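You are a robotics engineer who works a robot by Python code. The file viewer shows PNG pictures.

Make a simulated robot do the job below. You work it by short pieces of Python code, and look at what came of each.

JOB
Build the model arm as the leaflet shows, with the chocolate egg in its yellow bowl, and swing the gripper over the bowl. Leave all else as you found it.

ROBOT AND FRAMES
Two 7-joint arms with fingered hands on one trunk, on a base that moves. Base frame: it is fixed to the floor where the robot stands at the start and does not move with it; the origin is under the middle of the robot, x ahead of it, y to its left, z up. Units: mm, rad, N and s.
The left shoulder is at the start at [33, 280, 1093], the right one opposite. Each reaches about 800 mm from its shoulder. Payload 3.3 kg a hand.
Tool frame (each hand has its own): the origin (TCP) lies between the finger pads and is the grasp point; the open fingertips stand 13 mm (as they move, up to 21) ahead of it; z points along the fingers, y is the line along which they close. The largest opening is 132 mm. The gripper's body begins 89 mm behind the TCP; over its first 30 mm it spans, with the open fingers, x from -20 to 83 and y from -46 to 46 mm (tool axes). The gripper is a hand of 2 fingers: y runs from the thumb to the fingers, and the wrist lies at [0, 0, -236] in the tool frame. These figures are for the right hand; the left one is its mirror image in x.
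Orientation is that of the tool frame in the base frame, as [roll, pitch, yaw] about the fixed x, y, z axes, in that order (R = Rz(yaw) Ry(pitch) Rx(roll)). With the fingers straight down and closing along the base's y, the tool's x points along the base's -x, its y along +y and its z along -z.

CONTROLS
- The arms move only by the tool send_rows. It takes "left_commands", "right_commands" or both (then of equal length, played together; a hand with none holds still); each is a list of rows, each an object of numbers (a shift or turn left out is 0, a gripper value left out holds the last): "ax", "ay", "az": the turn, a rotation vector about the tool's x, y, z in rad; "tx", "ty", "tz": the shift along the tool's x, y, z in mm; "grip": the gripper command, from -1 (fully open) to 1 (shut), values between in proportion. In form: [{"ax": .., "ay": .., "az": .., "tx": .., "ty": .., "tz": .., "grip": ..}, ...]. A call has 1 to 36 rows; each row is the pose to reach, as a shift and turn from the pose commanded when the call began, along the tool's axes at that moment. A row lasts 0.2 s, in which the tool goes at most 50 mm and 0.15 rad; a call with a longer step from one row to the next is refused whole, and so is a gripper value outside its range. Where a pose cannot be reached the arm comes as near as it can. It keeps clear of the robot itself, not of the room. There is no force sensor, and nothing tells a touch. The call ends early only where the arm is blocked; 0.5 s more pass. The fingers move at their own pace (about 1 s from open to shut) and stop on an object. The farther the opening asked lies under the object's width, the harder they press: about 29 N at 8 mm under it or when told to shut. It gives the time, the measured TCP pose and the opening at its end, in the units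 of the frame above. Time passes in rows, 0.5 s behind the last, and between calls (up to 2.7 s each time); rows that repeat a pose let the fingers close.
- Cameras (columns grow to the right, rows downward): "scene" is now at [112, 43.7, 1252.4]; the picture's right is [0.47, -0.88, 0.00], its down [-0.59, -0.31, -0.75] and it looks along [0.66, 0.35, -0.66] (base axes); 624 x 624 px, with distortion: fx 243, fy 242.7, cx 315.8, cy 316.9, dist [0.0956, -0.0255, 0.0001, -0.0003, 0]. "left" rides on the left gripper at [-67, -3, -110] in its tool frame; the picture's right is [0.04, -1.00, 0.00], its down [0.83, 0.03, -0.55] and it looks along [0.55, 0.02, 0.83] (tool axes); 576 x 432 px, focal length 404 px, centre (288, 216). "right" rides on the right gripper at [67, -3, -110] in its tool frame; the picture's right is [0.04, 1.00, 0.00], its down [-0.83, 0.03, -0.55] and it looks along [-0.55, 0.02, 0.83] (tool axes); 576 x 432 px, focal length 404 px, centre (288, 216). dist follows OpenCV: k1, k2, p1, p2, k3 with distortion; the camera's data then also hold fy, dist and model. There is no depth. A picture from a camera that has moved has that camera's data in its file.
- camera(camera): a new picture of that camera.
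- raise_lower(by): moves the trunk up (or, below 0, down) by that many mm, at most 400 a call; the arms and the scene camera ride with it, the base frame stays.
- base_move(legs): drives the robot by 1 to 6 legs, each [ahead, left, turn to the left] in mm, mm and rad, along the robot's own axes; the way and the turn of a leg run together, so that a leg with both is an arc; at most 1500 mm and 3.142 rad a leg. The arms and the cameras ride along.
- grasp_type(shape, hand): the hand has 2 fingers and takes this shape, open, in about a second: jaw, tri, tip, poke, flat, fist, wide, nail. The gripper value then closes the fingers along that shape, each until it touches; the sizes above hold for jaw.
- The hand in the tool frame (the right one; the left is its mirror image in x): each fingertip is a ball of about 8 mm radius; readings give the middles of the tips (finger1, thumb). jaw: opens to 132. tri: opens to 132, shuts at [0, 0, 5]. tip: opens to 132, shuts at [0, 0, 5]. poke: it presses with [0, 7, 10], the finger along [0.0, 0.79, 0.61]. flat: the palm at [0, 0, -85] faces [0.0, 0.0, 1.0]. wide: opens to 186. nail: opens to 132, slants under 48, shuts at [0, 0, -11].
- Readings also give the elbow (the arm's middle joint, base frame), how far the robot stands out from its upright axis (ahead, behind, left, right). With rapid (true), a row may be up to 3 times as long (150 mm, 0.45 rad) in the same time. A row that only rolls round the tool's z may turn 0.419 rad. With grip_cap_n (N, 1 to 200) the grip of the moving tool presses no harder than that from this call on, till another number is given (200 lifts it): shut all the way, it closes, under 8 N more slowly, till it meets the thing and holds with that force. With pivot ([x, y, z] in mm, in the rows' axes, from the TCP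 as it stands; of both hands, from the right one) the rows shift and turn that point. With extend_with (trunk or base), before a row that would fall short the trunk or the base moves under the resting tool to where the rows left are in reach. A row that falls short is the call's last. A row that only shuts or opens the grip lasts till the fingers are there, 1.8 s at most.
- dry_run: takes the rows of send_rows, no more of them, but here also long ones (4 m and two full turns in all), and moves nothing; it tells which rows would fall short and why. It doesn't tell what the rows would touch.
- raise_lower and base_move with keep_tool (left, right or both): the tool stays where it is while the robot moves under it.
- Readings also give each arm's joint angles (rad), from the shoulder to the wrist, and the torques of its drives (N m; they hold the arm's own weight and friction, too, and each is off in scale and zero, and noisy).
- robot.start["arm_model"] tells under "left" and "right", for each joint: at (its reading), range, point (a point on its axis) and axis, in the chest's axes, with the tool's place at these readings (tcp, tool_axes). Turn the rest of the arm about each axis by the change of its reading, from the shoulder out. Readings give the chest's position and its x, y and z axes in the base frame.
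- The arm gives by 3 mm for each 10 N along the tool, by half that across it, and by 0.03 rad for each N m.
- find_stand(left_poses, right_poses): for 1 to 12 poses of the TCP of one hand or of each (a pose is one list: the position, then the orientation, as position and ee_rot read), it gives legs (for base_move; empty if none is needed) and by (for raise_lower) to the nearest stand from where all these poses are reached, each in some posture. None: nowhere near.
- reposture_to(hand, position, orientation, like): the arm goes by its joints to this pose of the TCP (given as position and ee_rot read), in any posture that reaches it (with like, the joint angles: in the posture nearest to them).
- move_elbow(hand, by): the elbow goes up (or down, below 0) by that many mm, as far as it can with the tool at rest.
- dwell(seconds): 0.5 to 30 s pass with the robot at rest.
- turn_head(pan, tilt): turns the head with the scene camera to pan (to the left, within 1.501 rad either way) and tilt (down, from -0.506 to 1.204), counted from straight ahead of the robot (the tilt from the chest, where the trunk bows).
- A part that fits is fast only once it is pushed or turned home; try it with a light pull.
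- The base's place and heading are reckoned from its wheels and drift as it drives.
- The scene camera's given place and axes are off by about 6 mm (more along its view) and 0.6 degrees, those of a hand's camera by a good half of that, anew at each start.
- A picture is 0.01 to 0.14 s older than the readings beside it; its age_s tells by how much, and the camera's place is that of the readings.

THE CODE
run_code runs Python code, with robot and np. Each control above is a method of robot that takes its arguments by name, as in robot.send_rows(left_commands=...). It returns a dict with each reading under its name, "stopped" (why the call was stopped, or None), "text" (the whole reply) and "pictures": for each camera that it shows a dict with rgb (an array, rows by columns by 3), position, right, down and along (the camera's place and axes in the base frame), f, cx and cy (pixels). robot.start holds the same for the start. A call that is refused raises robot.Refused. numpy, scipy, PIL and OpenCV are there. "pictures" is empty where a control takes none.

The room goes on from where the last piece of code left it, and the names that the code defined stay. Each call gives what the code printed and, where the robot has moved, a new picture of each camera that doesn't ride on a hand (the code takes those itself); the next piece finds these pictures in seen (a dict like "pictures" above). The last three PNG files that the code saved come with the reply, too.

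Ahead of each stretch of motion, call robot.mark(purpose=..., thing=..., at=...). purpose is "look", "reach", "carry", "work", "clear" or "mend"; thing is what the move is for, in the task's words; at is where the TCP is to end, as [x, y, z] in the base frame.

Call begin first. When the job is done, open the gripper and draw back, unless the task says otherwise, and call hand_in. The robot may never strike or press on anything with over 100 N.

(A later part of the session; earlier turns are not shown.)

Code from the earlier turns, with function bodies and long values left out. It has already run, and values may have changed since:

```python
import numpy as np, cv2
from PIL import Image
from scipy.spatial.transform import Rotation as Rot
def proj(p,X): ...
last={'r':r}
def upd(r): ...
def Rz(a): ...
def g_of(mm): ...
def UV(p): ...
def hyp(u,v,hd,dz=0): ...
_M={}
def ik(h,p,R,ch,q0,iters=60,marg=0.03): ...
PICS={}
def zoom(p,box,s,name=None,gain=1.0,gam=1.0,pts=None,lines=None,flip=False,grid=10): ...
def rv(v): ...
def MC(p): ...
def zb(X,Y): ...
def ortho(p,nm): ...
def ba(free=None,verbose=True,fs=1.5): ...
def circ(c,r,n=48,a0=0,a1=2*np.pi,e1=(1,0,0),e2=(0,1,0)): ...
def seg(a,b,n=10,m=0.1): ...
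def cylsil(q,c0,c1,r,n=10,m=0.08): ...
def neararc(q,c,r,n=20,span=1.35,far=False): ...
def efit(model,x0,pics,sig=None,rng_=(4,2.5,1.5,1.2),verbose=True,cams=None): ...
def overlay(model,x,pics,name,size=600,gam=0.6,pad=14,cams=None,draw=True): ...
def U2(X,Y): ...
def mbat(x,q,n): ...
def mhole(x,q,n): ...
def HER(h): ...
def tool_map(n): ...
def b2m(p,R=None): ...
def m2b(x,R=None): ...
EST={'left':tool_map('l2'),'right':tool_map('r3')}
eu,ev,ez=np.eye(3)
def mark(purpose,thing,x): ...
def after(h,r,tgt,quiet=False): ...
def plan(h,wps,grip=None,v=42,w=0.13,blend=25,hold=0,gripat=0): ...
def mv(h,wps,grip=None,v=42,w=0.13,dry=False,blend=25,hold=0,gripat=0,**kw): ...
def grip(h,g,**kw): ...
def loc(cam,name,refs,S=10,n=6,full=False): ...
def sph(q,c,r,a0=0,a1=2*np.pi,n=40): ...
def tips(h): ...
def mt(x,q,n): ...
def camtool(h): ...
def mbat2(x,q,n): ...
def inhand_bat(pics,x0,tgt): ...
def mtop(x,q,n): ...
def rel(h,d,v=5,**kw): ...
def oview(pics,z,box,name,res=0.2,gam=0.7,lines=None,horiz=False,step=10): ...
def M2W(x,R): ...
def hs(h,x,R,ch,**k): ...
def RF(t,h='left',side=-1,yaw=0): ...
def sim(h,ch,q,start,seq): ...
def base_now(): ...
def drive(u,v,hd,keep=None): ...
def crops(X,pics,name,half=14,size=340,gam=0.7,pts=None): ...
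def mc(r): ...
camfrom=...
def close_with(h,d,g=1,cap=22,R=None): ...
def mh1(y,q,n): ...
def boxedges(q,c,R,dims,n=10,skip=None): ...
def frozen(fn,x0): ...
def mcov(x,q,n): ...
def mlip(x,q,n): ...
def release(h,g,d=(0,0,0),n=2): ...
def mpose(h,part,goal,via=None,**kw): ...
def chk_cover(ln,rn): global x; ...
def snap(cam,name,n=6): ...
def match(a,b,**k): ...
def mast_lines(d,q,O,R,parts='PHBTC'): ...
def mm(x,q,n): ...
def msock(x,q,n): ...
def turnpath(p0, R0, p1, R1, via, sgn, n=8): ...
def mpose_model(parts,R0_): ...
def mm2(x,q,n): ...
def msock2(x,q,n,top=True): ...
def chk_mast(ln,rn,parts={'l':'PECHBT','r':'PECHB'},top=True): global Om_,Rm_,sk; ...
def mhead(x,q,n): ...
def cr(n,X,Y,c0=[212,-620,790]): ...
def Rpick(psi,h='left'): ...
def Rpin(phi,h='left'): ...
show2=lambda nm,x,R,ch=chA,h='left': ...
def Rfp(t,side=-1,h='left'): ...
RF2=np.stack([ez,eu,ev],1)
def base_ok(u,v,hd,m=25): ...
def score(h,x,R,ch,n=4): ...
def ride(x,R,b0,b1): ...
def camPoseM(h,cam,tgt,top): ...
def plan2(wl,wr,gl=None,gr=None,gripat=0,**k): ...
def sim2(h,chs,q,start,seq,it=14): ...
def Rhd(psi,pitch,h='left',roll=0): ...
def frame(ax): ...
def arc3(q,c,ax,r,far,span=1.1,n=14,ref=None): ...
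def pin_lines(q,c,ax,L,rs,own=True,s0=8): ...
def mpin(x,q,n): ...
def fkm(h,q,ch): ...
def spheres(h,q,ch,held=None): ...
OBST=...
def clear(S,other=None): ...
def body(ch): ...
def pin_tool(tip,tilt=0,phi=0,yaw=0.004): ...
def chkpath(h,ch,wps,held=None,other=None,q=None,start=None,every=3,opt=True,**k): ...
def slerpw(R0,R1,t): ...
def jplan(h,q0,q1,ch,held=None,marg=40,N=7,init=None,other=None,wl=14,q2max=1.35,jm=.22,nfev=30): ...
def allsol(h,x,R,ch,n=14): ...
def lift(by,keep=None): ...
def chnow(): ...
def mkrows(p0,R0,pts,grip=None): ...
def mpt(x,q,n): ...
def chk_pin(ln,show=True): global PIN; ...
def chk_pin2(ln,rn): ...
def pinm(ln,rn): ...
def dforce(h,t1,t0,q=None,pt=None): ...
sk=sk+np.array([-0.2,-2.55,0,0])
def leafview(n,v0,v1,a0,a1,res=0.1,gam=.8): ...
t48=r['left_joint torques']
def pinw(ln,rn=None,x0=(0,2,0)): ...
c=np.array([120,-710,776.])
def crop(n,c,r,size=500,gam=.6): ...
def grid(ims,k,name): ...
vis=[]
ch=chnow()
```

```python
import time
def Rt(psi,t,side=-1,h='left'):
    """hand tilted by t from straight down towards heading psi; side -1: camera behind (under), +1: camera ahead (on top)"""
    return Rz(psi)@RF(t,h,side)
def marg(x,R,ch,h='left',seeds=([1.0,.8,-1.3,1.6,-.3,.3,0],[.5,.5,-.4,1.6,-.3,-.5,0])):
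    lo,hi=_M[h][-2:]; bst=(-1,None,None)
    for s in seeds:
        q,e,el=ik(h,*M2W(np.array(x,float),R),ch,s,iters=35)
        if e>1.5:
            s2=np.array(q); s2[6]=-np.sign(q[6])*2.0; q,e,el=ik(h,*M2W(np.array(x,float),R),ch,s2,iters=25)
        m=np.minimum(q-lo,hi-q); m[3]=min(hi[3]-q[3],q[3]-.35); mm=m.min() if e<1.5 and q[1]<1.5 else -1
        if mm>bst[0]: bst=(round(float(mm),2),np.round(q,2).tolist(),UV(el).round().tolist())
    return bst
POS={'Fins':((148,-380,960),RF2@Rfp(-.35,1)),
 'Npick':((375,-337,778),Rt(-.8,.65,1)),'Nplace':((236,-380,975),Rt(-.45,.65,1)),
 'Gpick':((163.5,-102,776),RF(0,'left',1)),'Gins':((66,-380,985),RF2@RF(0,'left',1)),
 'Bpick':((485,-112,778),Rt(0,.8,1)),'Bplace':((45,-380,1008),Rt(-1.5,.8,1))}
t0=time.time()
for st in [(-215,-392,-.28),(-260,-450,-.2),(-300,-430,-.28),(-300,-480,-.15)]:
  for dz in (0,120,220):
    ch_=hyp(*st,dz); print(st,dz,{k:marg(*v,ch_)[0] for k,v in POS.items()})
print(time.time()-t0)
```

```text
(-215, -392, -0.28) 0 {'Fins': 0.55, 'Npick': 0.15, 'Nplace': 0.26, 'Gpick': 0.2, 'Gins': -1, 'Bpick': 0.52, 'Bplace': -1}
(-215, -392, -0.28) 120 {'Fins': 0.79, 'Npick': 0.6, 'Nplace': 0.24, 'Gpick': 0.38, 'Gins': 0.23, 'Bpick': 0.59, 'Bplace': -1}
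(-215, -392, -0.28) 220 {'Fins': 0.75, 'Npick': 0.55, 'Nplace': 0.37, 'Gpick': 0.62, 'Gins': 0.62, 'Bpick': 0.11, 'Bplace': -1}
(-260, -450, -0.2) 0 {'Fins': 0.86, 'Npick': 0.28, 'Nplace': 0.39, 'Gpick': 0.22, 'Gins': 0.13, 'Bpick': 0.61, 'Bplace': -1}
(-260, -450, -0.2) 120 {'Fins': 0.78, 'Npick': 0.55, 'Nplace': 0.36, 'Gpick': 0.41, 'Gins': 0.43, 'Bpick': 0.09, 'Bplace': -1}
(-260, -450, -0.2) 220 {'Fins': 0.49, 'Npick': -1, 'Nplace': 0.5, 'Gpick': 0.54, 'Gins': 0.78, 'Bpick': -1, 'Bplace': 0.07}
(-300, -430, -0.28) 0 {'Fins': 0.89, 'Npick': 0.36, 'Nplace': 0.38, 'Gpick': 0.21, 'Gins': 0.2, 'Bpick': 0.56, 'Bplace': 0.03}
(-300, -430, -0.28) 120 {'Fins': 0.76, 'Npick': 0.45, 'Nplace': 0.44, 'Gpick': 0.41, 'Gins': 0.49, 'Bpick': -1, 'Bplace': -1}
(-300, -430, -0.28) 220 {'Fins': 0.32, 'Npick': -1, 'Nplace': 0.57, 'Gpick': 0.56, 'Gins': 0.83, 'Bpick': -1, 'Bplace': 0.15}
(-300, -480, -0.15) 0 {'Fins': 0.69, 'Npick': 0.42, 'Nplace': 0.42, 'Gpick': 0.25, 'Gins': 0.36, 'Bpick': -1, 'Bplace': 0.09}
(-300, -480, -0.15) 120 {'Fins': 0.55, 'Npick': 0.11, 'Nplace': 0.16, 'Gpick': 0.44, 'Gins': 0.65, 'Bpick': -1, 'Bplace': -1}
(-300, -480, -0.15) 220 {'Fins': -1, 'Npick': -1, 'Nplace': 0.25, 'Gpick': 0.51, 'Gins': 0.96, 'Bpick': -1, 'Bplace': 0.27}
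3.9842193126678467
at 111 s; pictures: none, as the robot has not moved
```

```python
for st,dz in [((-215,-392,-.28),120),((-235,-400,-.28),150),((-215,-392,-.28),220)]:
  ch_=hyp(*st,dz); print(st,dz,{k:marg(*v,ch_)[0] for k,v in POS.items()})
  for t in (0,.4,.8,1.1,1.3):
    print('  t',t,'pick',[marg((485,-112,778),Rt(ps,t,1),ch_)[0] for ps in (-.5,0,.4)],'place',[marg((45,-380,1008),Rt(ps,t,1),ch_)[0] for ps in (-2.2,-1.9,-1.6,-1.2,-.8,-.4,0,.5)])
  for t in (.3,.65,.9,1.1):
    print('  nut t',t,'pick',[marg((375,-337,778),Rt(ps,t,1),ch_)[0] for ps in (-1.4,-1.1,-.8)],'place',[marg((236,-380,975),Rt(ps,t,1),ch_)[0] for ps in (-.9,-.6,-.3,0)])
```

```text
(-215, -392, -0.28) 120 {'Fins': 0.79, 'Npick': 0.6, 'Nplace': 0.24, 'Gpick': 0.38, 'Gins': 0.23, 'Bpick': 0.59, 'Bplace': -1}
  t 0 pick [-1, -1, -1] place [0.17, 0.26, 0.26, -1, 0.26, 0.26, 0.26, 0.26]
  t 0.4 pick [0.17, 0.38, 0.24] place [-1, 0.04, -1, -1, -1, -1, 0.09, 0.09]
  t 0.8 pick [0.45, 0.59, 0.64] place [0.17, -1, -1, -1, -1, -1, -1, -1]
  t 1.1 pick [0.45, 0.61, 0.56] place [0.3, 0.05, -1, -1, -1, -1, -1, -1]
  t 1.3 pick [0.19, 0.62, 0.42] place [0.4, 0.14, -1, -1, -1, -1, 0.08, -1]
  nut t 0.3 pick [0.39, 0.31, 0.47] place [0.47, 0.44, 0.41, 0.38]
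  nut t 0.65 pick [0.43, 0.56, 0.6] place [0.25, 0.03, 0.27, 0.28]
  nut t 0.9 pick [0.38, 0.78, 0.76] place [0.13, 0.09, 0.03, 0.03]
  nut t 1.1 pick [0.21, 0.73, 0.88] place [0.12, 0.06, 0.03, -1]
(-235, -400, -0.28) 150 {'Fins': 0.81, 'Npick': 0.72, 'Nplace': 0.31, 'Gpick': 0.45, 'Gins': 0.38, 'Bpick': 0.52, 'Bplace': -1}
  t 0 pick [-1, -1, -1] place [0.1, 0.27, 0.27, -1, 0.27, 0.27, 0.27, 0.27]
  t 0.4 pick [-1, -1, -1] place [-1, 0.08, -1, -1, -1, -1, 0.08, 0.1]
  t 0.8 pick [0.05, 0.52, 0.3] place [0.28, 0.05, -1, -1, -1, -1, -1, -1]
  t 1.1 pick [-1, 0.49, 0.3] place [0.42, 0.17, -1, -1, -1, -1, -1, -1]
  t 1.3 pick [-1, 0.22, -1] place [0.54, 0.29, 0.06, -1, -1, -1, 0.12, -1]
  nut t 0.3 pick [0.13, 0.38, 0.36] place [0.47, 0.44, 0.4, 0.37]
  nut t 0.65 pick [0.15, 0.47, 0.72] place [0.35, 0.16, 0.33, 0.27]
  nut t 0.9 pick [-0.15, 0.51, 0.84] place [0.11, 0.18, 0.04, 0.03]
  nut t 1.1 pick [-1, 0.37, 0.77] place [0.25, 0.17, 0.2, -1]
(-215, -392, -0.28) 220 {'Fins': 0.75, 'Npick': 0.55, 'Nplace': 0.37, 'Gpick': 0.62, 'Gins': 0.62, 'Bpick': 0.11, 'Bplace': -1}
  t 0 pick [-1, -1, -1] place [0.15, 0.29, -1, -1, 0.29, 0.29, 0.29, 0.29]
  t 0.4 pick [-1, -1, -1] place [-1, 0.09, -1, -1, -1, -1, -1, -1]
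  t 0.8 pick [-1, 0.11, -1] place [0.33, 0.13, -1, -1, -1, -1, -1, -1]
  t 1.1 pick [-1, -1, -1] place [0.51, 0.28, 0.09, -1, -1, 0.13, 0.09, -1]
  t 1.3 pick [-1, -1, -1] place [0.67, 0.43, 0.24, 0.09, 0.1, 0.28, 0.15, -1]
  nut t 0.3 pick [-1, 0.04, 0.27] place [-1, 0.45, 0.4, 0.36]
  nut t 0.65 pick [-1, 0.19, 0.55] place [0.32, 0.36, 0.28, 0.22]
  nut t 0.9 pick [-1, 0.15, 0.56] place [0.36, 0.3, 0.17, -1]
  nut t 1.1 pick [-1, -1, 0.37] place [0.39, 0.34, 0.4, 0.04]
at 111 s; pictures: none, as the robot has not moved
```

```python
from scipy.spatial import ConvexHull
def prism(poly,y0,y1,tag=''):
    n=len(poly); V=np.array([[x,y,z] for y in (y0,y1) for x,z in poly],float)
    E=[(i,(i+1)%n) for i in range(n)]+[(n+i,n+(i+1)%n) for i in range(n)]+[(i,n+i) for i in range(n)]
    return dict(k='p',V=V,E=E,tag=tag)
def pbox(x0,x1,y0,y1,z0,z1,tag=''): return prism([(x0,z0),(x1,z0),(x1,z1),(x0,z1)],y0,y1,tag)
def pcyl(c0,c1,r,tag='',r1=None): return dict(k='c',c0=np.array(c0,float),c1=np.array(c1,float),r=r,r1=r if r1 is None else r1,tag=tag)
def frus(w0,t0,z0,w1,t1,z1,x=0,tag=''):
    V=np.array([[x+sx*w,sy*t,z] for w,t,z in ((w0,t0,z0),(w1,t1,z1)) for sx,sy in ((1,1),(1,-1),(-1,-1),(-1,1))],float); n=4
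    return dict(k='p',V=V,E=[(i,(i+1)%n) for i in range(n)]+[(n+i,n+(i+1)%n) for i in range(n)]+[(i,n+i) for i in range(n)],tag=tag)
def perp(ax):
    e=np.eye(3)[np.abs(ax).argmin()]; a=np.cross(ax,e); a/=np.linalg.norm(a); return a,np.cross(ax,a)
def xf(S,O,R):
    out=[]
    for s in S:
        s=dict(s)
        if s['k']=='p': s['V']=O+s['V']@R.T
        else:
            ax=s['c1']-s['c0']; ax=ax/np.linalg.norm(ax); a,b=s.get('ab') or perp(ax); s['ab']=(R@a,R@b); s['c0']=O+R@s['c0']; s['c1']=O+R@s['c1']
        out.append(s)
    return out
def hullpts(s):
    if s['k']=='p': return s['V']
    ax=s['c1']-s['c0']; ax=ax/np.linalg.norm(ax); a,b=s.get('ab') or perp(ax)
    return np.vstack([circ(s['c0'],s['r'],25,e1=a,e2=b)[:-1],circ(s['c1'],s['r1'],25,e1=a,e2=b)[:-1]])
def curves(S,o,NS=None):
    out=[]
    for s in S:
        if s.get('occ'): continue
        if s['k']=='p':
            for i,j in s['E']:
                n=NS[len(out)] if NS else max(3,int(np.linalg.norm(s['V'][i]-s['V'][j])/2))
                out.append(seg(s['V'][i],s['V'][j],n,min(.25,.6/n)))
        else:
            ax=s['c1']-s['c0']; L=np.linalg.norm(ax); ax=ax/L; a,b=s.get('ab') or perp(ax)
            for c,r in ((s['c0'],s['r']),(s['c1'],s['r1'])): out.append(circ(c,r,NS[len(out)] if NS else max(20,int(r*3)),e1=a,e2=b))
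            d=o-s['c0']; d=d-ax*(d@ax); D=np.linalg.norm(d); d/=D; t=np.cross(ax,d); ca=min(s['r']/D,.99); sa=np.sqrt(1-ca*ca)
            for sg in (1,-1):
                n=NS[len(out)] if NS else max(3,int(L/2)); w=ca*d+sg*sa*t; out.append(seg(s['c0']+s['r']*w,s['c1']+s['r1']*w,n,min(.25,.6/n)))
    return out
def visible(P,o,HS,eps=0.25):
    ok=np.ones(len(P),bool); D=o-P
    for A in HS:
        num=-(P@A[:,:3].T+A[:,3]+eps); den=D@A[:,:3].T
        with np.errstate(divide='ignore',invalid='ignore'): t=num/den
        t0=np.where(den<0,t,-np.inf).max(1); t1=np.where(den>0,t,np.inf).min(1)
        ok&=~((np.maximum(t0,0)<np.minimum(t1,1)))
    return ok
def vmodel(sol,x0,pics,cams=None,occ=None,mask=None):
    """sol(x,name)-> solids in map; gives an efit model with the lines that are visible at x0"""
    info={}
    for n in pics:
        q=cams[n] if cams else MC(n); S=sol(np.array(x0,float),n); Ls=curves(S,q['position']); NS=[len(L) for L in Ls]
        HS=[np.unique(ConvexHull(hullpts(s)).equations.round(6),axis=0) for s in S+((occ(n) or []) if occ else [])]; runs=[]
        for i,L in enumerate(Ls):
            ok=visible(L,q['position'],HS); uv=proj(q,L); H,W_=q['rgb'].shape[:2]
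            ok&=(uv[:,0]>3)&(uv[:,0]<W_-4)&(uv[:,1]>3)&(uv[:,1]<H-4)&((L-q['position'])@q['along']>20)
            if mask and n in mask: ok&=mask[n][np.clip(uv[:,1].round().astype(int),0,H-1),np.clip(uv[:,0].round().astype(int),0,W_-1)]
            idx=np.flatnonzero(ok)
            for g in np.split(idx,np.flatnonzero(np.diff(idx)>1)+1):
                if len(g)>=2 and np.linalg.norm(np.diff(uv[g],axis=0),axis=1).sum()>2: runs.append((i,g))
        info[n]=(NS,runs)
    def model(x,q,n):
        NS,runs=info[n]; Ls=curves(sol(x,n),q['position'],NS); return [Ls[i][g] for i,g in runs]
    return model
FD=dict(pw=9.9,pt=7.7,pl=22.,bv=3.5,hx=0.,hz=20.,hr=17.5,hy=12.,bt=10.8,x0=-25.,zt0=32.,zt1=21.5,sx=103.,sw=15.8,st=13.5,sz=24.,fx=73.,fz=-6.,tx=-60.,tz0=5.,tz1=16.,tt=13.5,ux=-46.,ur=3.8,uz=32.)
def fore(d):
    return [pbox(-d['pw'],d['pw'],-d['pt'],d['pt'],-d['pl'],1,'peg'),frus(d['pw']-2.5,d['pt']-2.5,-d['pl']-d['bv'],d['pw'],d['pt'],-d['pl'],tag='bev'),
      pcyl([d['hx'],-d['hy'],d['hz']],[d['hx'],d['hy'],d['hz']],d['hr'],'hub'),
      prism([(d['x0'],0),(d['sx']-d['sw']+1,0),(d['sx']-d['sw']+1,d['zt1']),(d['x0'],d['zt0'])],-d['bt'],d['bt'],'beam'),
      pbox(d['sx']-d['sw'],d['sx']+d['sw'],-d['st'],d['st'],0,d['sz'],'sock'),pbox(d['fx'],d['sx']+d['sw'],-d['st'],d['st'],d['fz'],0,'floor'),
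      pbox(d['tx'],d['x0']+1,-d['tt'],d['tt'],d['tz0'],d['tz1'],'tail'),pcyl([d['ux'],0,d['tz1']],[d['ux'],0,d['uz']],d['ur'],'stud')]
RFL=np.stack([-ev,-ez,eu],1)
keys=['pl','hx','hz','hr','hy','bt','x0','zt0','zt1','sx','sz','fx','fz','tx','tz0','tz1','tt','ux','uz']
def fsol(x,n):
    d=dict(FD); d.update(zip(keys,x[6:])); return xf(fore(d),x[:3],rv(x[3:6])@RFL)
x0=np.r_[104.5,-680,774.8,0,0,-.05,[FD[k] for k in keys]]
def polymask(n,polys):
    m=np.ones(PICS[n]['rgb'].shape[:2],np.uint8)
    for P in polys: cv2.fillPoly(m,[np.array(P,np.int32)],0)
    return m>0
def darkmask(n,thr=70):
    im=cv2.GaussianBlur(PICS[n]['rgb'],(0,0),1).astype(float); bad=(im[...,0]<thr*1.4)&(np.abs(im[...,0]-im[...,1])<0.4*im[...,0])&(im[...,2]>0.45*im[...,0])
    return ~(cv2.dilate(cv2.morphologyEx(bad.astype(np.uint8),cv2.MORPH_OPEN,np.ones((5,5))),np.ones((9,9)))>0)
pics=['l31','l32','l48','r43','s6','s5']
mk={n:darkmask(n) for n in pics if n[0]!='s'}
occ=lambda n:[pcyl(sk[:3]+[5,-12,22.3],sk[:3]+[5,12,22.3],21)] if n=='l48' else []
m=vmodel(fsol,x0,pics,mask=mk,occ=occ)
sig=[3,3,1,.02,.02,.05]+[2]*len(keys)
xF=efit(m,x0,pics,sig=sig,rng_=(3,2,1.5,1.2)); print(dict(zip(keys,np.round(xF[6:],1).tolist())))
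overlay(m,xF,pics,'a.png',size=500)
```

```text
fit [104.49, -683.068, 775.167, -0.001, -0.006, -0.05, 21.92, -3.664, 18.887, 17.481, 11.932, 10.462, -29.559, 32.298, 20.705, 99.005, 22.784, 68.355, -7.021, -61.529, 3.149, 14.245, 13.187, -47.799, 29.98] sd [0.04, 0.07, 0.03, 0.0, 0.0, 0.0, 0.07, 0.09, 0.06, 0.04, 0.06, 0.06, 0.12, 0.09, 0.09, 0.19, 0.08, 0.23, 0.05, 0.17, 0.08, 0.08, 0.08, 0.14, 0.1] rms 0.65
{'pl': 21.9, 'hx': -3.7, 'hz': 18.9, 'hr': 17.5, 'hy': 11.9, 'bt': 10.5, 'x0': -29.6, 'zt0': 32.3, 'zt1': 20.7, 'sx': 99.0, 'sz': 22.8, 'fx': 68.4, 'fz': -7.0, 'tx': -61.5, 'tz0': 3.1, 'tz1': 14.2, 'tt': 13.2, 'ux': -47.8, 'uz': 30.0}
at 111 s; pictures: a.png
```

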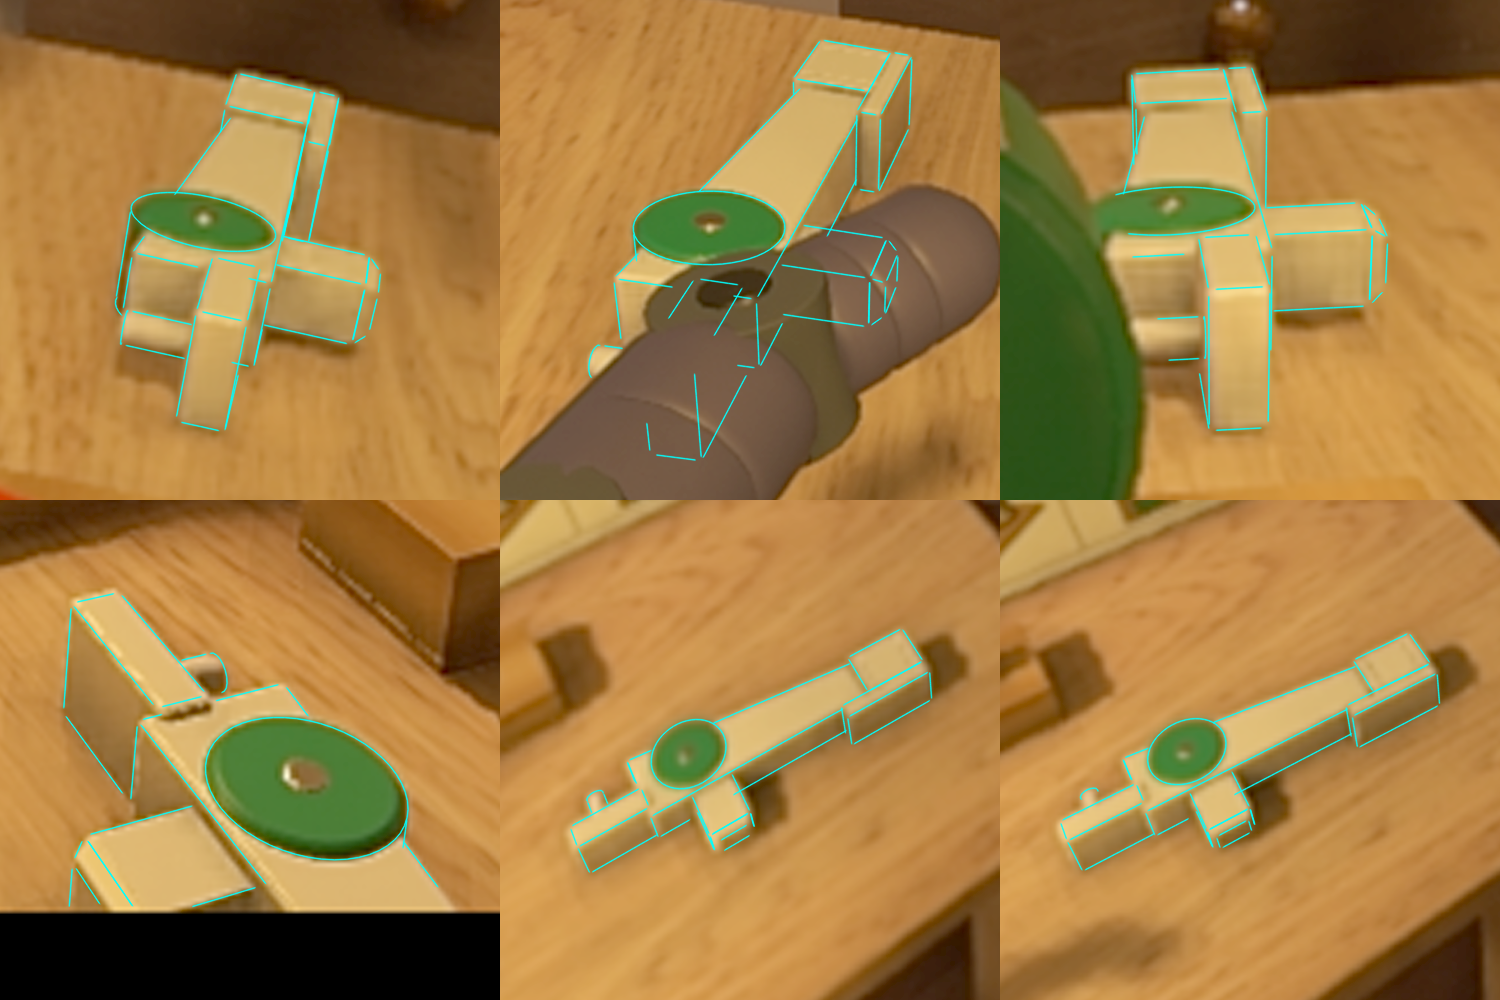

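```python
FD.update(zip(keys,xF[6:])); FO=xF[:3].copy(); FR=rv(xF[3:6])@RFL
for k in OBST: OBST[k]=[(a[0]-.2,a[1]-2.6,a[2],a[3]) for a in OBST[k]]
Rpk=Rz(-.05-.05)@Rfp(-.35,1); print(FR.T@Rpk)
Gp=FO+FR@[38,0,12.7]-4.5*Rpk[:,2]; print(Gp)
p,R=EST['left']; ch=chnow()
rh=spheres('right',np.array(last['r']['right_joint angles']),ch)
rt=np.array([(*t,14) for t in tips('right')]); rh=np.vstack([rh,rt])
wps=[(np.array([166,-328,836.]),R),(np.array([80,-325,868.]),R),(np.array([72,-450,872.]),Rpk),(Gp+[-4,30,62],Rpk),(Gp+[0,4,13],Rpk)]
q=chkpath('left',ch,wps,other=rh,every=2)
mv('left',wps,dry=True)
```

```text
[[ 0.9 -0.1  0.3]
 [-0.3 -0.   0.9]
 [-0.  -1.  -0. ]]
[ 115.4 -720.1  779.5]
14 rows
0 e 0 m 0.44 [1.18, 1.32, -1.44, 1.79, -1.02, 0.06, -0.77] [160.0, -331.0, 837.0] elb [-4.0, -98.0, 1177.0] clr 12 17
2 e 0 m 0.34 [1.18, 1.52, -1.44, 2.17, -1.01, -0.02, -0.6] [88.0, -329.0, 865.0] elb [-45.0, -66.0, 1200.0] clr 42 18
4 e 0 m 0.29 [1.26, 1.27, -1.44, 2.22, -1.13, -0.09, -0.37] [75.0, -402.0, 870.0] elb [9.0, -109.0, 1181.0] clr 23 14
6 e 0 m 0.33 [1.39, 0.96, -1.57, 2.12, -1.14, -0.12, -0.19] [77.0, -483.0, 868.0] elb [64.0, -182.0, 1176.0] clr 55 11
8 e 0 m 0.41 [1.47, 0.67, -1.7, 1.9, -1.06, -0.12, -0.11] [91.0, -563.0, 858.0] elb [94.0, -263.0, 1181.0] clr 71 11
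10 e 0 m 0.48 [1.51, 0.38, -1.78, 1.6, -0.99, -0.05, -0.1] [104.0, -644.0, 847.0] elb [98.0, -346.0, 1184.0] clr 72 18
12 e 0 m 0.53 [1.45, 0.13, -1.85, 1.21, -0.9, 0.04, -0.19] [114.0, -706.0, 811.0] elb [80.0, -418.0, 1164.0] clr 35 18
13 e 0 m 0.47 [1.41, 0.07, -1.88, 1.1, -0.87, 0.06, -0.23] [115.0, -716.0, 792.0] elb [71.0, -432.0, 1152.0] clr 17 18
14 every row is in reach
at 111 s; pictures: scene
```

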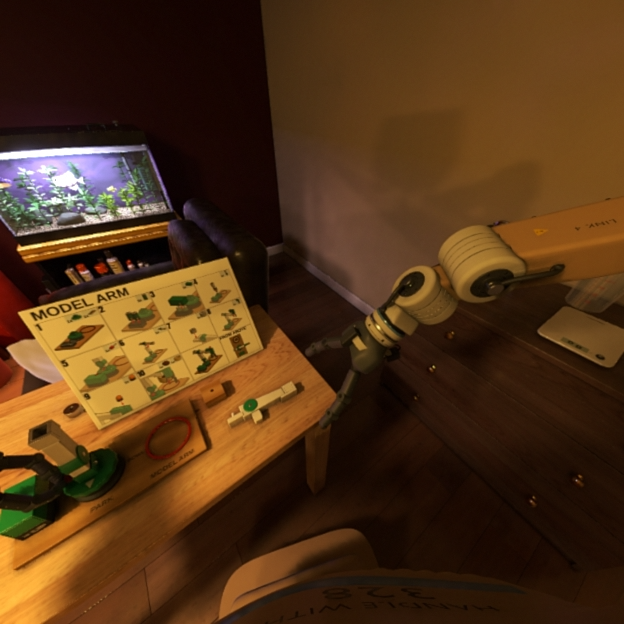

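```python
p,R=EST['left']; Rc=rv([-.0038,0,-.002])@R; EST['left']=(np.array([168.6,-347.3,830.]),Rc)
r=mv('left',[(np.array([168.6,-349.5,830.]),Rc)],v=5); print(dforce('left',r['left_joint torques'],t48))
mark('reach','forearm',Gp)
wps=[(np.array([167,-328,836.]),Rc),(np.array([84,-330,868.]),Rc),(np.array([70,-450,872.]),Rpk),(Gp+[-4,30,62],Rpk),(Gp+[0,4,13],Rpk)]
r=mv('left',wps,grip=g_of(62),gripat=0.5,v=40,grip_cap_n=200)
loc('left','l50',['l38','l31','l32','l33','s3','s6']); loc('right','r44',['r34','r29','r41']); 
Image.fromarray(np.hstack([PICS['l50']['rgb'],PICS['r44']['rgb']])).save('a.png')
```

```text
left t 111.7 stop None at [ 170.1 -342.3  828.9] err [ 1.5  7.2 -1.1] [8.0, 0.0, 4.0] open 0.1 tips [[-0.5, 7.0, 5.1], [-0.3, -3.0, 3.8]] 
   q [1.162, 1.269, -1.422, 1.758, -1.033, 0.035, -0.759] tq [9.63, -1.09, 7.6, 3.04, 2.48, 1.53, 0.03] elb [   6.4 -105.3 1168.9]
(array([  0.4, -10. ,  -1.2]), array([-0. , -0.1,  0.1,  0.1, -0.1, -0.1,  0.1]))
left t 115.9 stop None at [ 119.5 -716.5  789.3] err [ 4.1 -0.4 -3.2] [1.0, -2.0, -2.0] open 61.0 tips [[1.0, 38.3, 4.9], [0.7, -38.0, 5.1]] 
   q [1.271, 0.089, -1.552, 1.037, -1.065, -0.134, -0.438] tq [15.9, -0.94, 5.31, 0.94, 0.43, 0.09, 0.01] elb [  65.9 -423.9 1122.3]
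l50 he [ -66.7   -2.8 -110.7] [-0.0001, -0.0024, -0.0006]
('n', 'l50') [-1.3  1.5 -0.4 -0.4  1.4  0.3] +- [0.2 0.2 0.2 0.7 0.7 0.6]
l50-l38T 11/13; l50-l31T 14/14; l50-l32T 17/17; l50-s3T 14/14; l50-s6T 10/10
tool [ 117.9 -715.   789.5] vs est [ 2.5  1.1 -3. ] [ 2.4 -0.2 -2.3]
r44 he [  67.7   -3.7 -111.1] [0.0015, 0.0, -0.0013]
('n', 'r44') [-0.8  0.7 -0.4 -0.9 -0.3 -0.8] +- [0.  0.  0.  0.1 0.1 0.1]
r44-r34T 166/202; r44-r34L 63/69; r44-r29T 163/209; r44-r29L 62/64; r44-r41T 192/232; r44-r41P 62/76; r44-r41L 59/68
tool [ -22.8 -784.6  981.3] vs est [-0.8 -2.1 -0. ] [ 1.5 -0.4 -1. ]
at 116 s; pictures: scene, a.png
```

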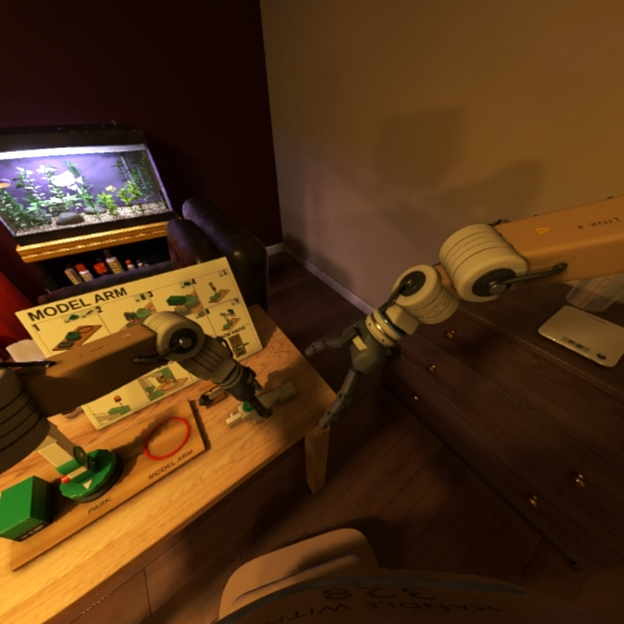

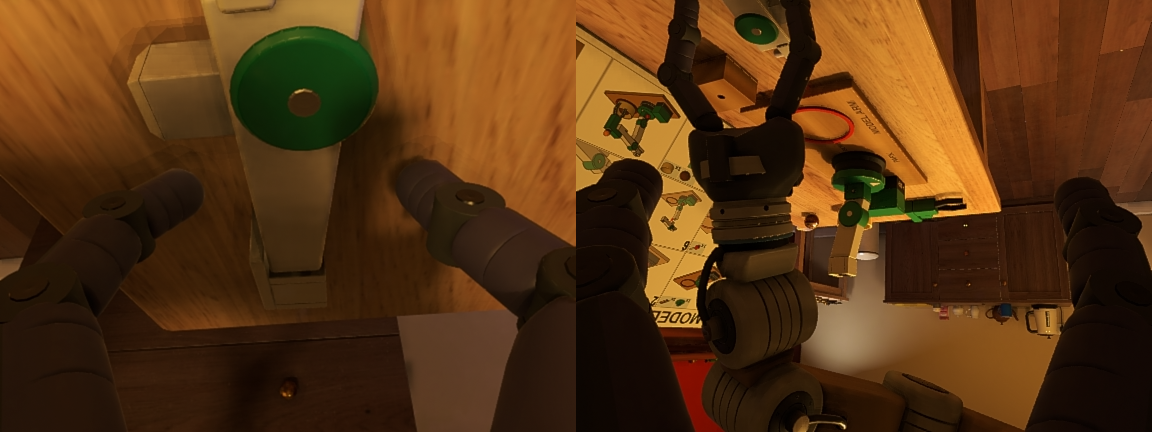

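```python
def shifted(q,d):
    q=dict(q); q['position']=q['position']+d; return q
keys=['pw','pl','bv','hx','hz','hr','hy','bt','x0','zt0','zt1','sx','sz','fx','fz','tx','tz0','tz1','tt','ux','uz']
NK=len(keys)
def fsol2(x,n):
    d=dict(FD); d.update(zip(keys,x[6:6+NK])); O=x[:3]+(x[6+NK:9+NK] if n=='l50' else 0); return xf(fore(d),O,rv(x[3:6])@RFL)
x0=np.r_[xF[:6],[FD[k] for k in keys],0,0,0]
pics=['l50','l31','l32','l48','r43','s6']
mk={'l32':polymask('l32',[[(0,0),(1,0),(1,1)]])}
def fingers(n,h=None,op=None):
    return []
# hide the finger in l32 by its colour
im=PICS['l32']['rgb'].astype(float); bad=(im[...,0]<90)&(im[...,1]<70)&(im[...,1]<1.2*im[...,0]); mk['l32']=~(cv2.dilate(cv2.morphologyEx(bad.astype(np.uint8),cv2.MORPH_OPEN,np.ones((5,5))),np.ones((5,5)))>0)
sig=[2,2,1,.02,.02,.03]+[.2]+[2]*(NK-1)+[1,1,1]
for rep in range(2):
    m=vmodel(fsol2,x0,pics,mask=mk,occ=occ)
    x0=efit(m,x0,pics,sig=sig,rng_=(6,4,2,1.5,1.2) if rep==0 else (2,1.2))
print(dict(zip(keys,np.round(x0[6:],1).tolist())),x0[-3:]); xF2=x0
overlay(m,xF2,['l50'],'a.png',size=1100,gam=.5); overlay(m,xF2,pics[1:5],'b.png',size=500)
```

```text
fit [104.389, -683.292, 775.204, -0.001, -0.005, -0.051, 9.675, 23.646, 1.314, -4.08, 18.952, 17.529, 11.864, 10.493, -29.738, 32.523, 20.918, 98.411, 23.045, 68.651, -6.602, -61.97, 3.218, 14.231, 13.196, -48.017, 30.021, 0.076, 0.484, 0.458] sd [0.03, 0.06, 0.03, 0.0, 0.0, 0.0, 0.03, 0.04, 0.04, 0.05, 0.03, 0.02, 0.05, 0.06, 0.12, 0.06, 0.05, 0.15, 0.05, 0.17, 0.04, 0.18, 0.06, 0.06, 0.08, 0.15, 0.09, 0.03, 0.08, 0.07] rms 0.72
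fit [104.369, -683.436, 775.227, -0.0, -0.004, -0.051, 9.503, 23.586, 1.311, -4.255, 18.945, 17.531, 11.859, 10.504, -29.867, 32.503, 20.928, 98.236, 23.058, 68.503, -6.589, -62.09, 3.206, 14.226, 13.179, -48.168, 30.013, 0.082, 0.464, 0.47] sd [0.03, 0.06, 0.03, 0.0, 0.0, 0.0, 0.03, 0.04, 0.05, 0.05, 0.03, 0.02, 0.05, 0.06, 0.12, 0.06, 0.05, 0.15, 0.05, 0.17, 0.04, 0.18, 0.06, 0.06, 0.08, 0.15, 0.09, 0.03, 0.08, 0.07] rms 0.72
{'pw': 9.5, 'pl': 23.6, 'bv': 1.3, 'hx': -4.3, 'hz': 18.9, 'hr': 17.5, 'hy': 11.9, 'bt': 10.5, 'x0': -29.9, 'zt0': 32.5, 'zt1': 20.9, 'sx': 98.2, 'sz': 23.1, 'fx': 68.5, 'fz': -6.6, 'tx': -62.1, 'tz0': 3.2, 'tz1': 14.2, 'tt': 13.2, 'ux': -48.2, 'uz': 30.0} [0.1 0.5 0.5]
at 116 s; pictures: a.png, b.png
```

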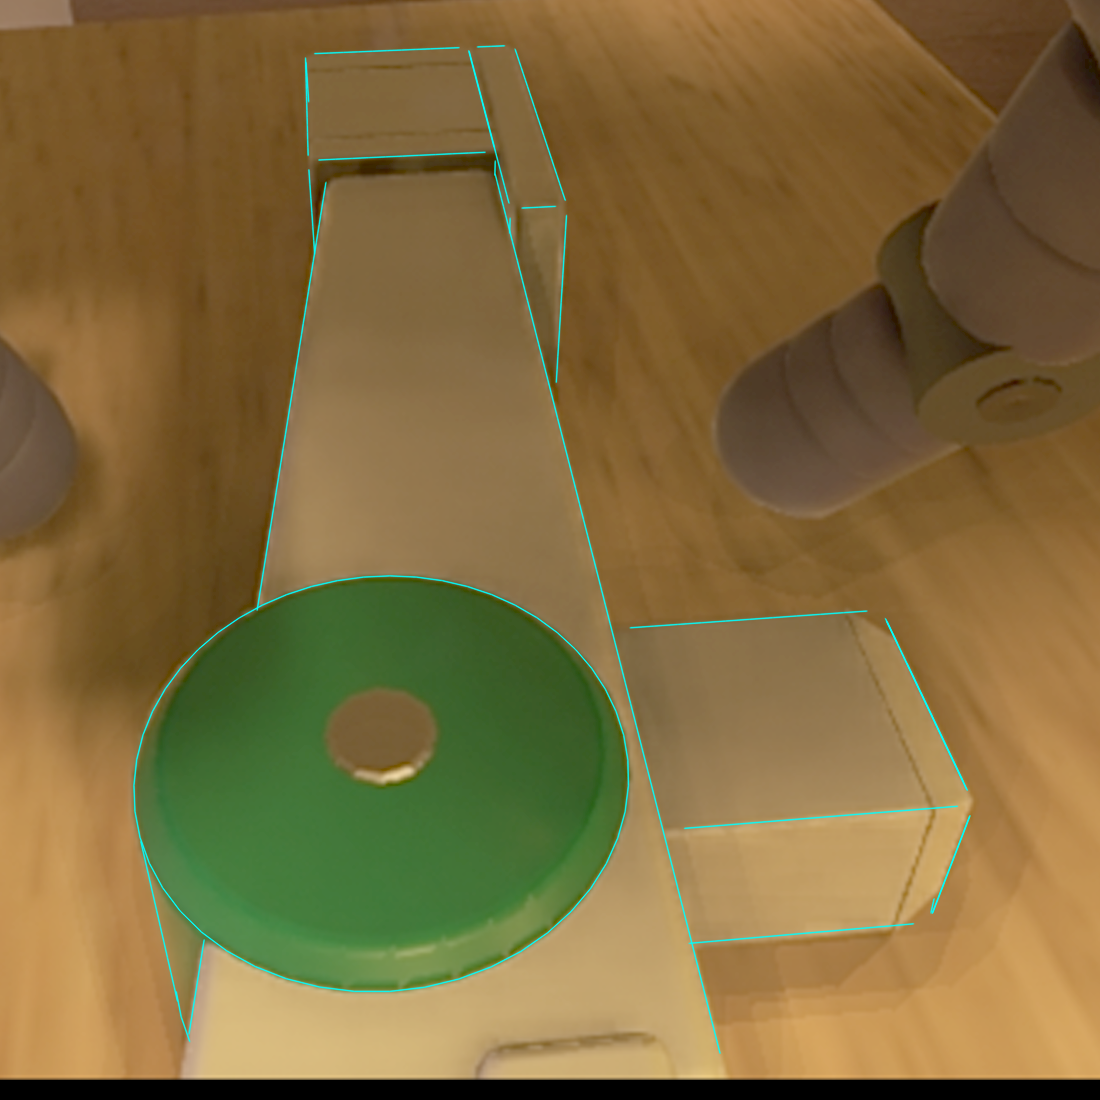

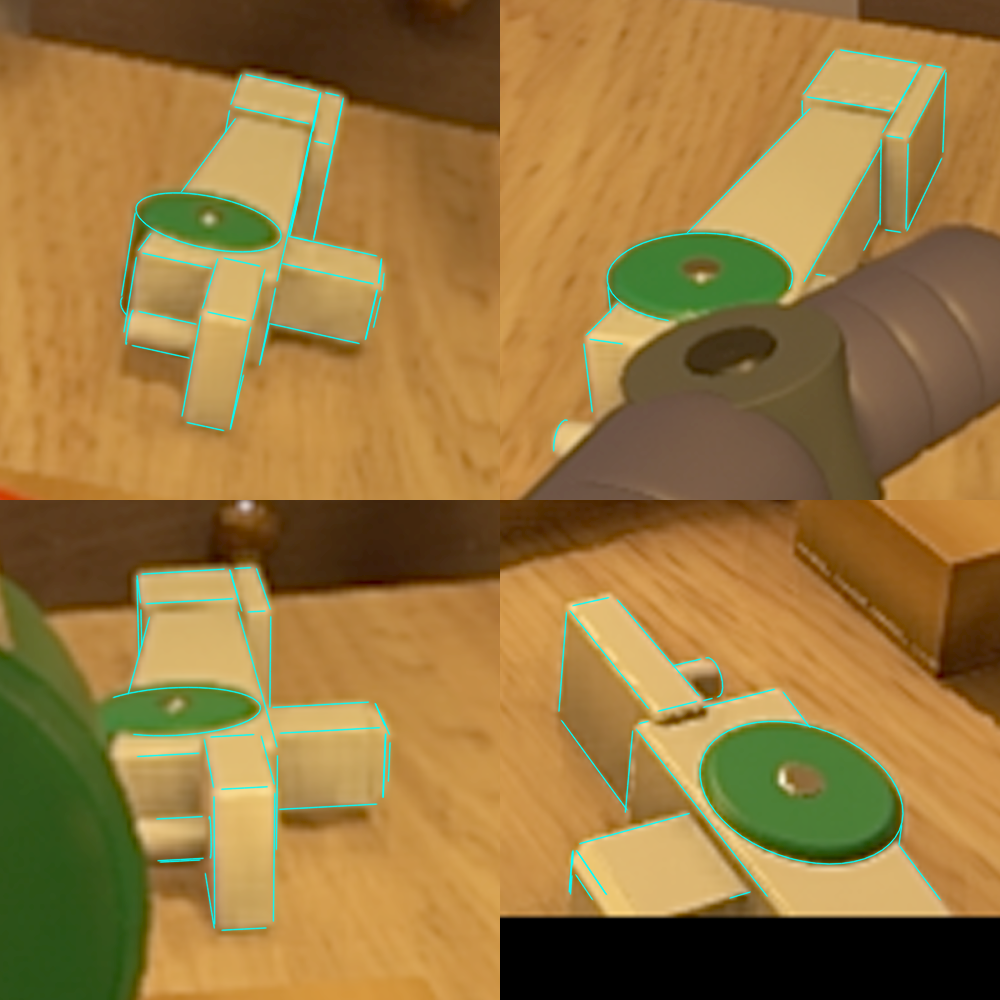

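```python
FD.update(zip(keys,xF2[6:6+NK])); FD.update(pl=21.,bv=3.8,bi=2.2,pt=7.7)
def fore(d):
    return [pbox(-d['pw'],d['pw'],-d['pt'],d['pt'],-d['pl'],1,'peg'),frus(d['pw']-d['bi'],d['pt']-d['bi'],-d['pl']-d['bv'],d['pw'],d['pt'],-d['pl'],tag='bev'),
      pcyl([d['hx'],-d['hy'],d['hz']],[d['hx'],d['hy'],d['hz']],d['hr'],'hub'),
      prism([(d['x0'],0),(d['sx']-d['sw']+1,0),(d['sx']-d['sw']+1,d['zt1']),(d['x0'],d['zt0'])],-d['bt'],d['bt'],'beam'),
      pbox(d['sx']-d['sw'],d['sx']+d['sw'],-d['st'],d['st'],0,d['sz'],'sock'),pbox(d['fx'],d['sx']+d['sw'],-d['st'],d['st'],d['fz'],0,'floor'),
      pbox(d['tx'],d['tx1'],-d['tt'],d['tt'],d['tz0'],d['tz1'],'tail'),pcyl([d['ux'],0,d['tz1']],[d['ux'],0,d['uz']],d['ur'],'stud')]
FD['tx1']=-27.
keys=['pw','pt','pl','bv','bi','hx','hz','hr','hy','bt','x0','zt0','zt1','sx','sz','fx','fz','tx','tx1','tz0','tz1','tt','ux','uz','ur']; NK=len(keys)
x0=np.r_[xF2[:6],[FD[k] for k in keys],xF2[-3:]]
sig=[2,2,1,.02,.02,.03]+[.3,.3,.5,.5,.5]+[2]*(NK-5)+[1,1,1]
for rep in range(2):
    m=vmodel(fsol2,x0,pics,mask=mk,occ=occ)
    x0=efit(m,x0,pics,sig=sig,rng_=(3,2,1.5,1.2) if rep==0 else (2,1.2),verbose=False)
print(np.round(x0[:6],3).tolist(),dict(zip(keys,np.round(x0[6:],2).tolist())),x0[-3:]); xF2=x0
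q=MC('l50'); cc=proj(q,xF2[:3]+[-12,0,0]); zoom(q,(cc[0]-70,cc[1]-70,cc[0]+70,cc[1]+70),7,'a.png',gam=.5,flip=True,lines=[proj(q,L) for L in m(xF2,q,'l50')])
FD.update(zip(keys,xF2[6:6+NK])); FO=xF2[:3].copy(); FR=rv(xF2[3:6])@RFL
Gp=FO+xF2[-3:]+FR@[37.5,0,12.8]-4.5*Rpk[:,2]; print(Gp,Gp-EST['left'][0])
```

```text
[104.422, -683.29, 775.31, 0.001, -0.005, -0.052] {'pw': 9.59, 'pt': 7.8, 'pl': 20.64, 'bv': 3.88, 'bi': 1.8, 'hx': -4.06, 'hz': 18.94, 'hr': 17.52, 'hy': 11.76, 'bt': 10.33, 'x0': -29.8, 'zt0': 32.48, 'zt1': 21.0, 'sx': 98.44, 'sz': 23.1, 'fx': 68.69, 'fz': -6.55, 'tx': -62.06, 'tx1': -26.79, 'tz0': 3.14, 'tz1': 14.09, 'tt': 13.2, 'ux': -47.93, 'uz': 30.15, 'ur': 3.34} [0.1 0.6 0.6]
[ 115.5 -719.3  780.1] [-2.4 -4.2 -9.4]
at 116 s; pictures: a.png
```

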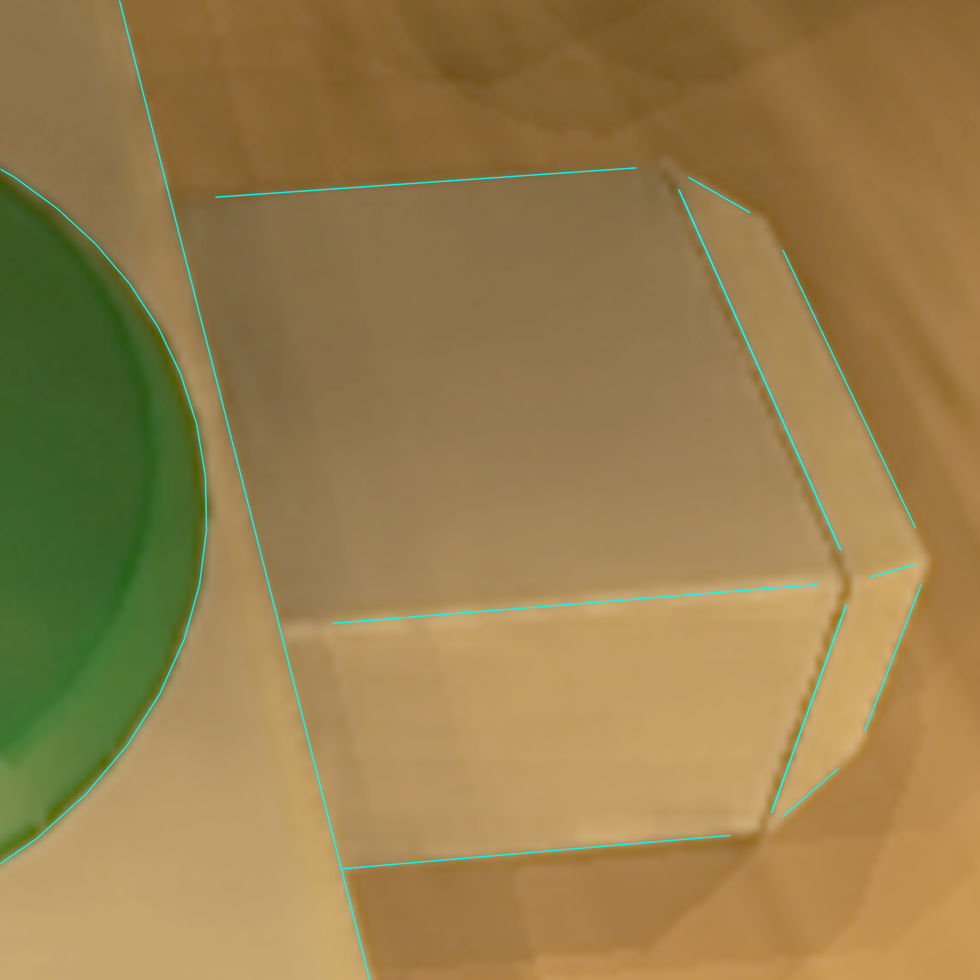

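```python
d=Gp-EST['left'][0]+[0,0,-.8]
p,R=EST['left']; t=p+d
rows=mkrows(p,R,[(p+d*[1,.7,.6],Rpk),(t,Rpk),(t,Rpk)]); rows[0]['grip']=rows[1]['grip']=g_of(44); rows[2]['grip']=1.
r=upd(robot.send_rows(left_commands=rows,grip_cap_n=26)); after('left',r,(t,Rpk))
loc('left','l51',['l50','l38','l31','l32','s3','s6'])
def inhand(name,solids,O0,R0,h='left',sig=(3,3,3,.06,.06,.06),rng_=(6,4,2,1.2),occ=None,show='a.png',mask=None,size=900):
    """pose of a held part in the tool frame, from the hand's own camera"""
    cams={name:camfrom(h,np.zeros(3),np.eye(3),PICS[name]['rgb'])}
    sol=lambda x,n: xf(solids,x[:3],rv(x[3:6])@R0); x=np.r_[O0,0,0,0]
    for rep in range(2):
        m=vmodel(sol,x,[name],cams=cams,occ=occ,mask=mask); x=efit(m,x,[name],sig=sig,cams=cams,rng_=rng_ if rep==0 else (2,1.2),verbose=rep==1)
    if show:
        q=cams[name]; zoom(q,(0,0,576,432),2,show,gam=.55,lines=[proj(q,L) for L in m(x,q,name)])
    return x[:3],rv(x[3:6])@R0
p,R=EST['left']
FH=inhand('l51',fore(FD),R.T@(FO-p),R.T@FR); print('moved',p+R@FH[0]-FO,Rot.from_matrix(R@FH[1]@FR.T).as_rotvec().round(3).tolist())
print('tips in part',[np.round(FH[1].T@(np.array(t)-FH[0]),1).tolist() for t in r['left_fingertips']])
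```

```text
left t 117.6 stop None at [ 116.8 -718.7  781.6] err [1.3 0.5 2.3] [1.0, -2.0, -2.0] open 26.6 tips [[0.0, 16.8, 2.2], [0.2, -19.1, 2.9]] 
   q [1.257, 0.07, -1.564, 1.004, -1.044, -0.133, -0.452] tq [15.64, -1.62, 4.83, 0.94, 0.56, 0.17, -0.05] elb [  62.  -428.1 1114.8]
l51 he [ -66.1   -1.6 -109.5] [0.0002, -0.0008, -0.0012]
('n', 'l51') [ 0.2  1.1 -0.5  1.   0.7  0.1] +- [0.2 0.2 0.1 0.7 0.8 0.6]
l51-l50T 11/14; l51-l38T 7/8; l51-l31T 9/9; l51-l32T 10/10; l51-s3T 9/9; l51-s6T 5/5
tool [ 115.5 -718.3  780.8] vs est [0.  0.9 1.5] [ 2.1 -0.9 -1.9]
fit [-34.323, 13.607, -7.516, -0.006, 0.006, -0.008] sd [0.02, 0.01, 0.04, 0.0, 0.0, 0.0] rms 0.73
moved [1.1 1.  0.8] [-0.005, 0.009, 0.005]
tips in part [[35.4, -2.4, -5.2], [37.8, -1.9, 30.7]]
at 118 s; pictures: scene, a.png
```

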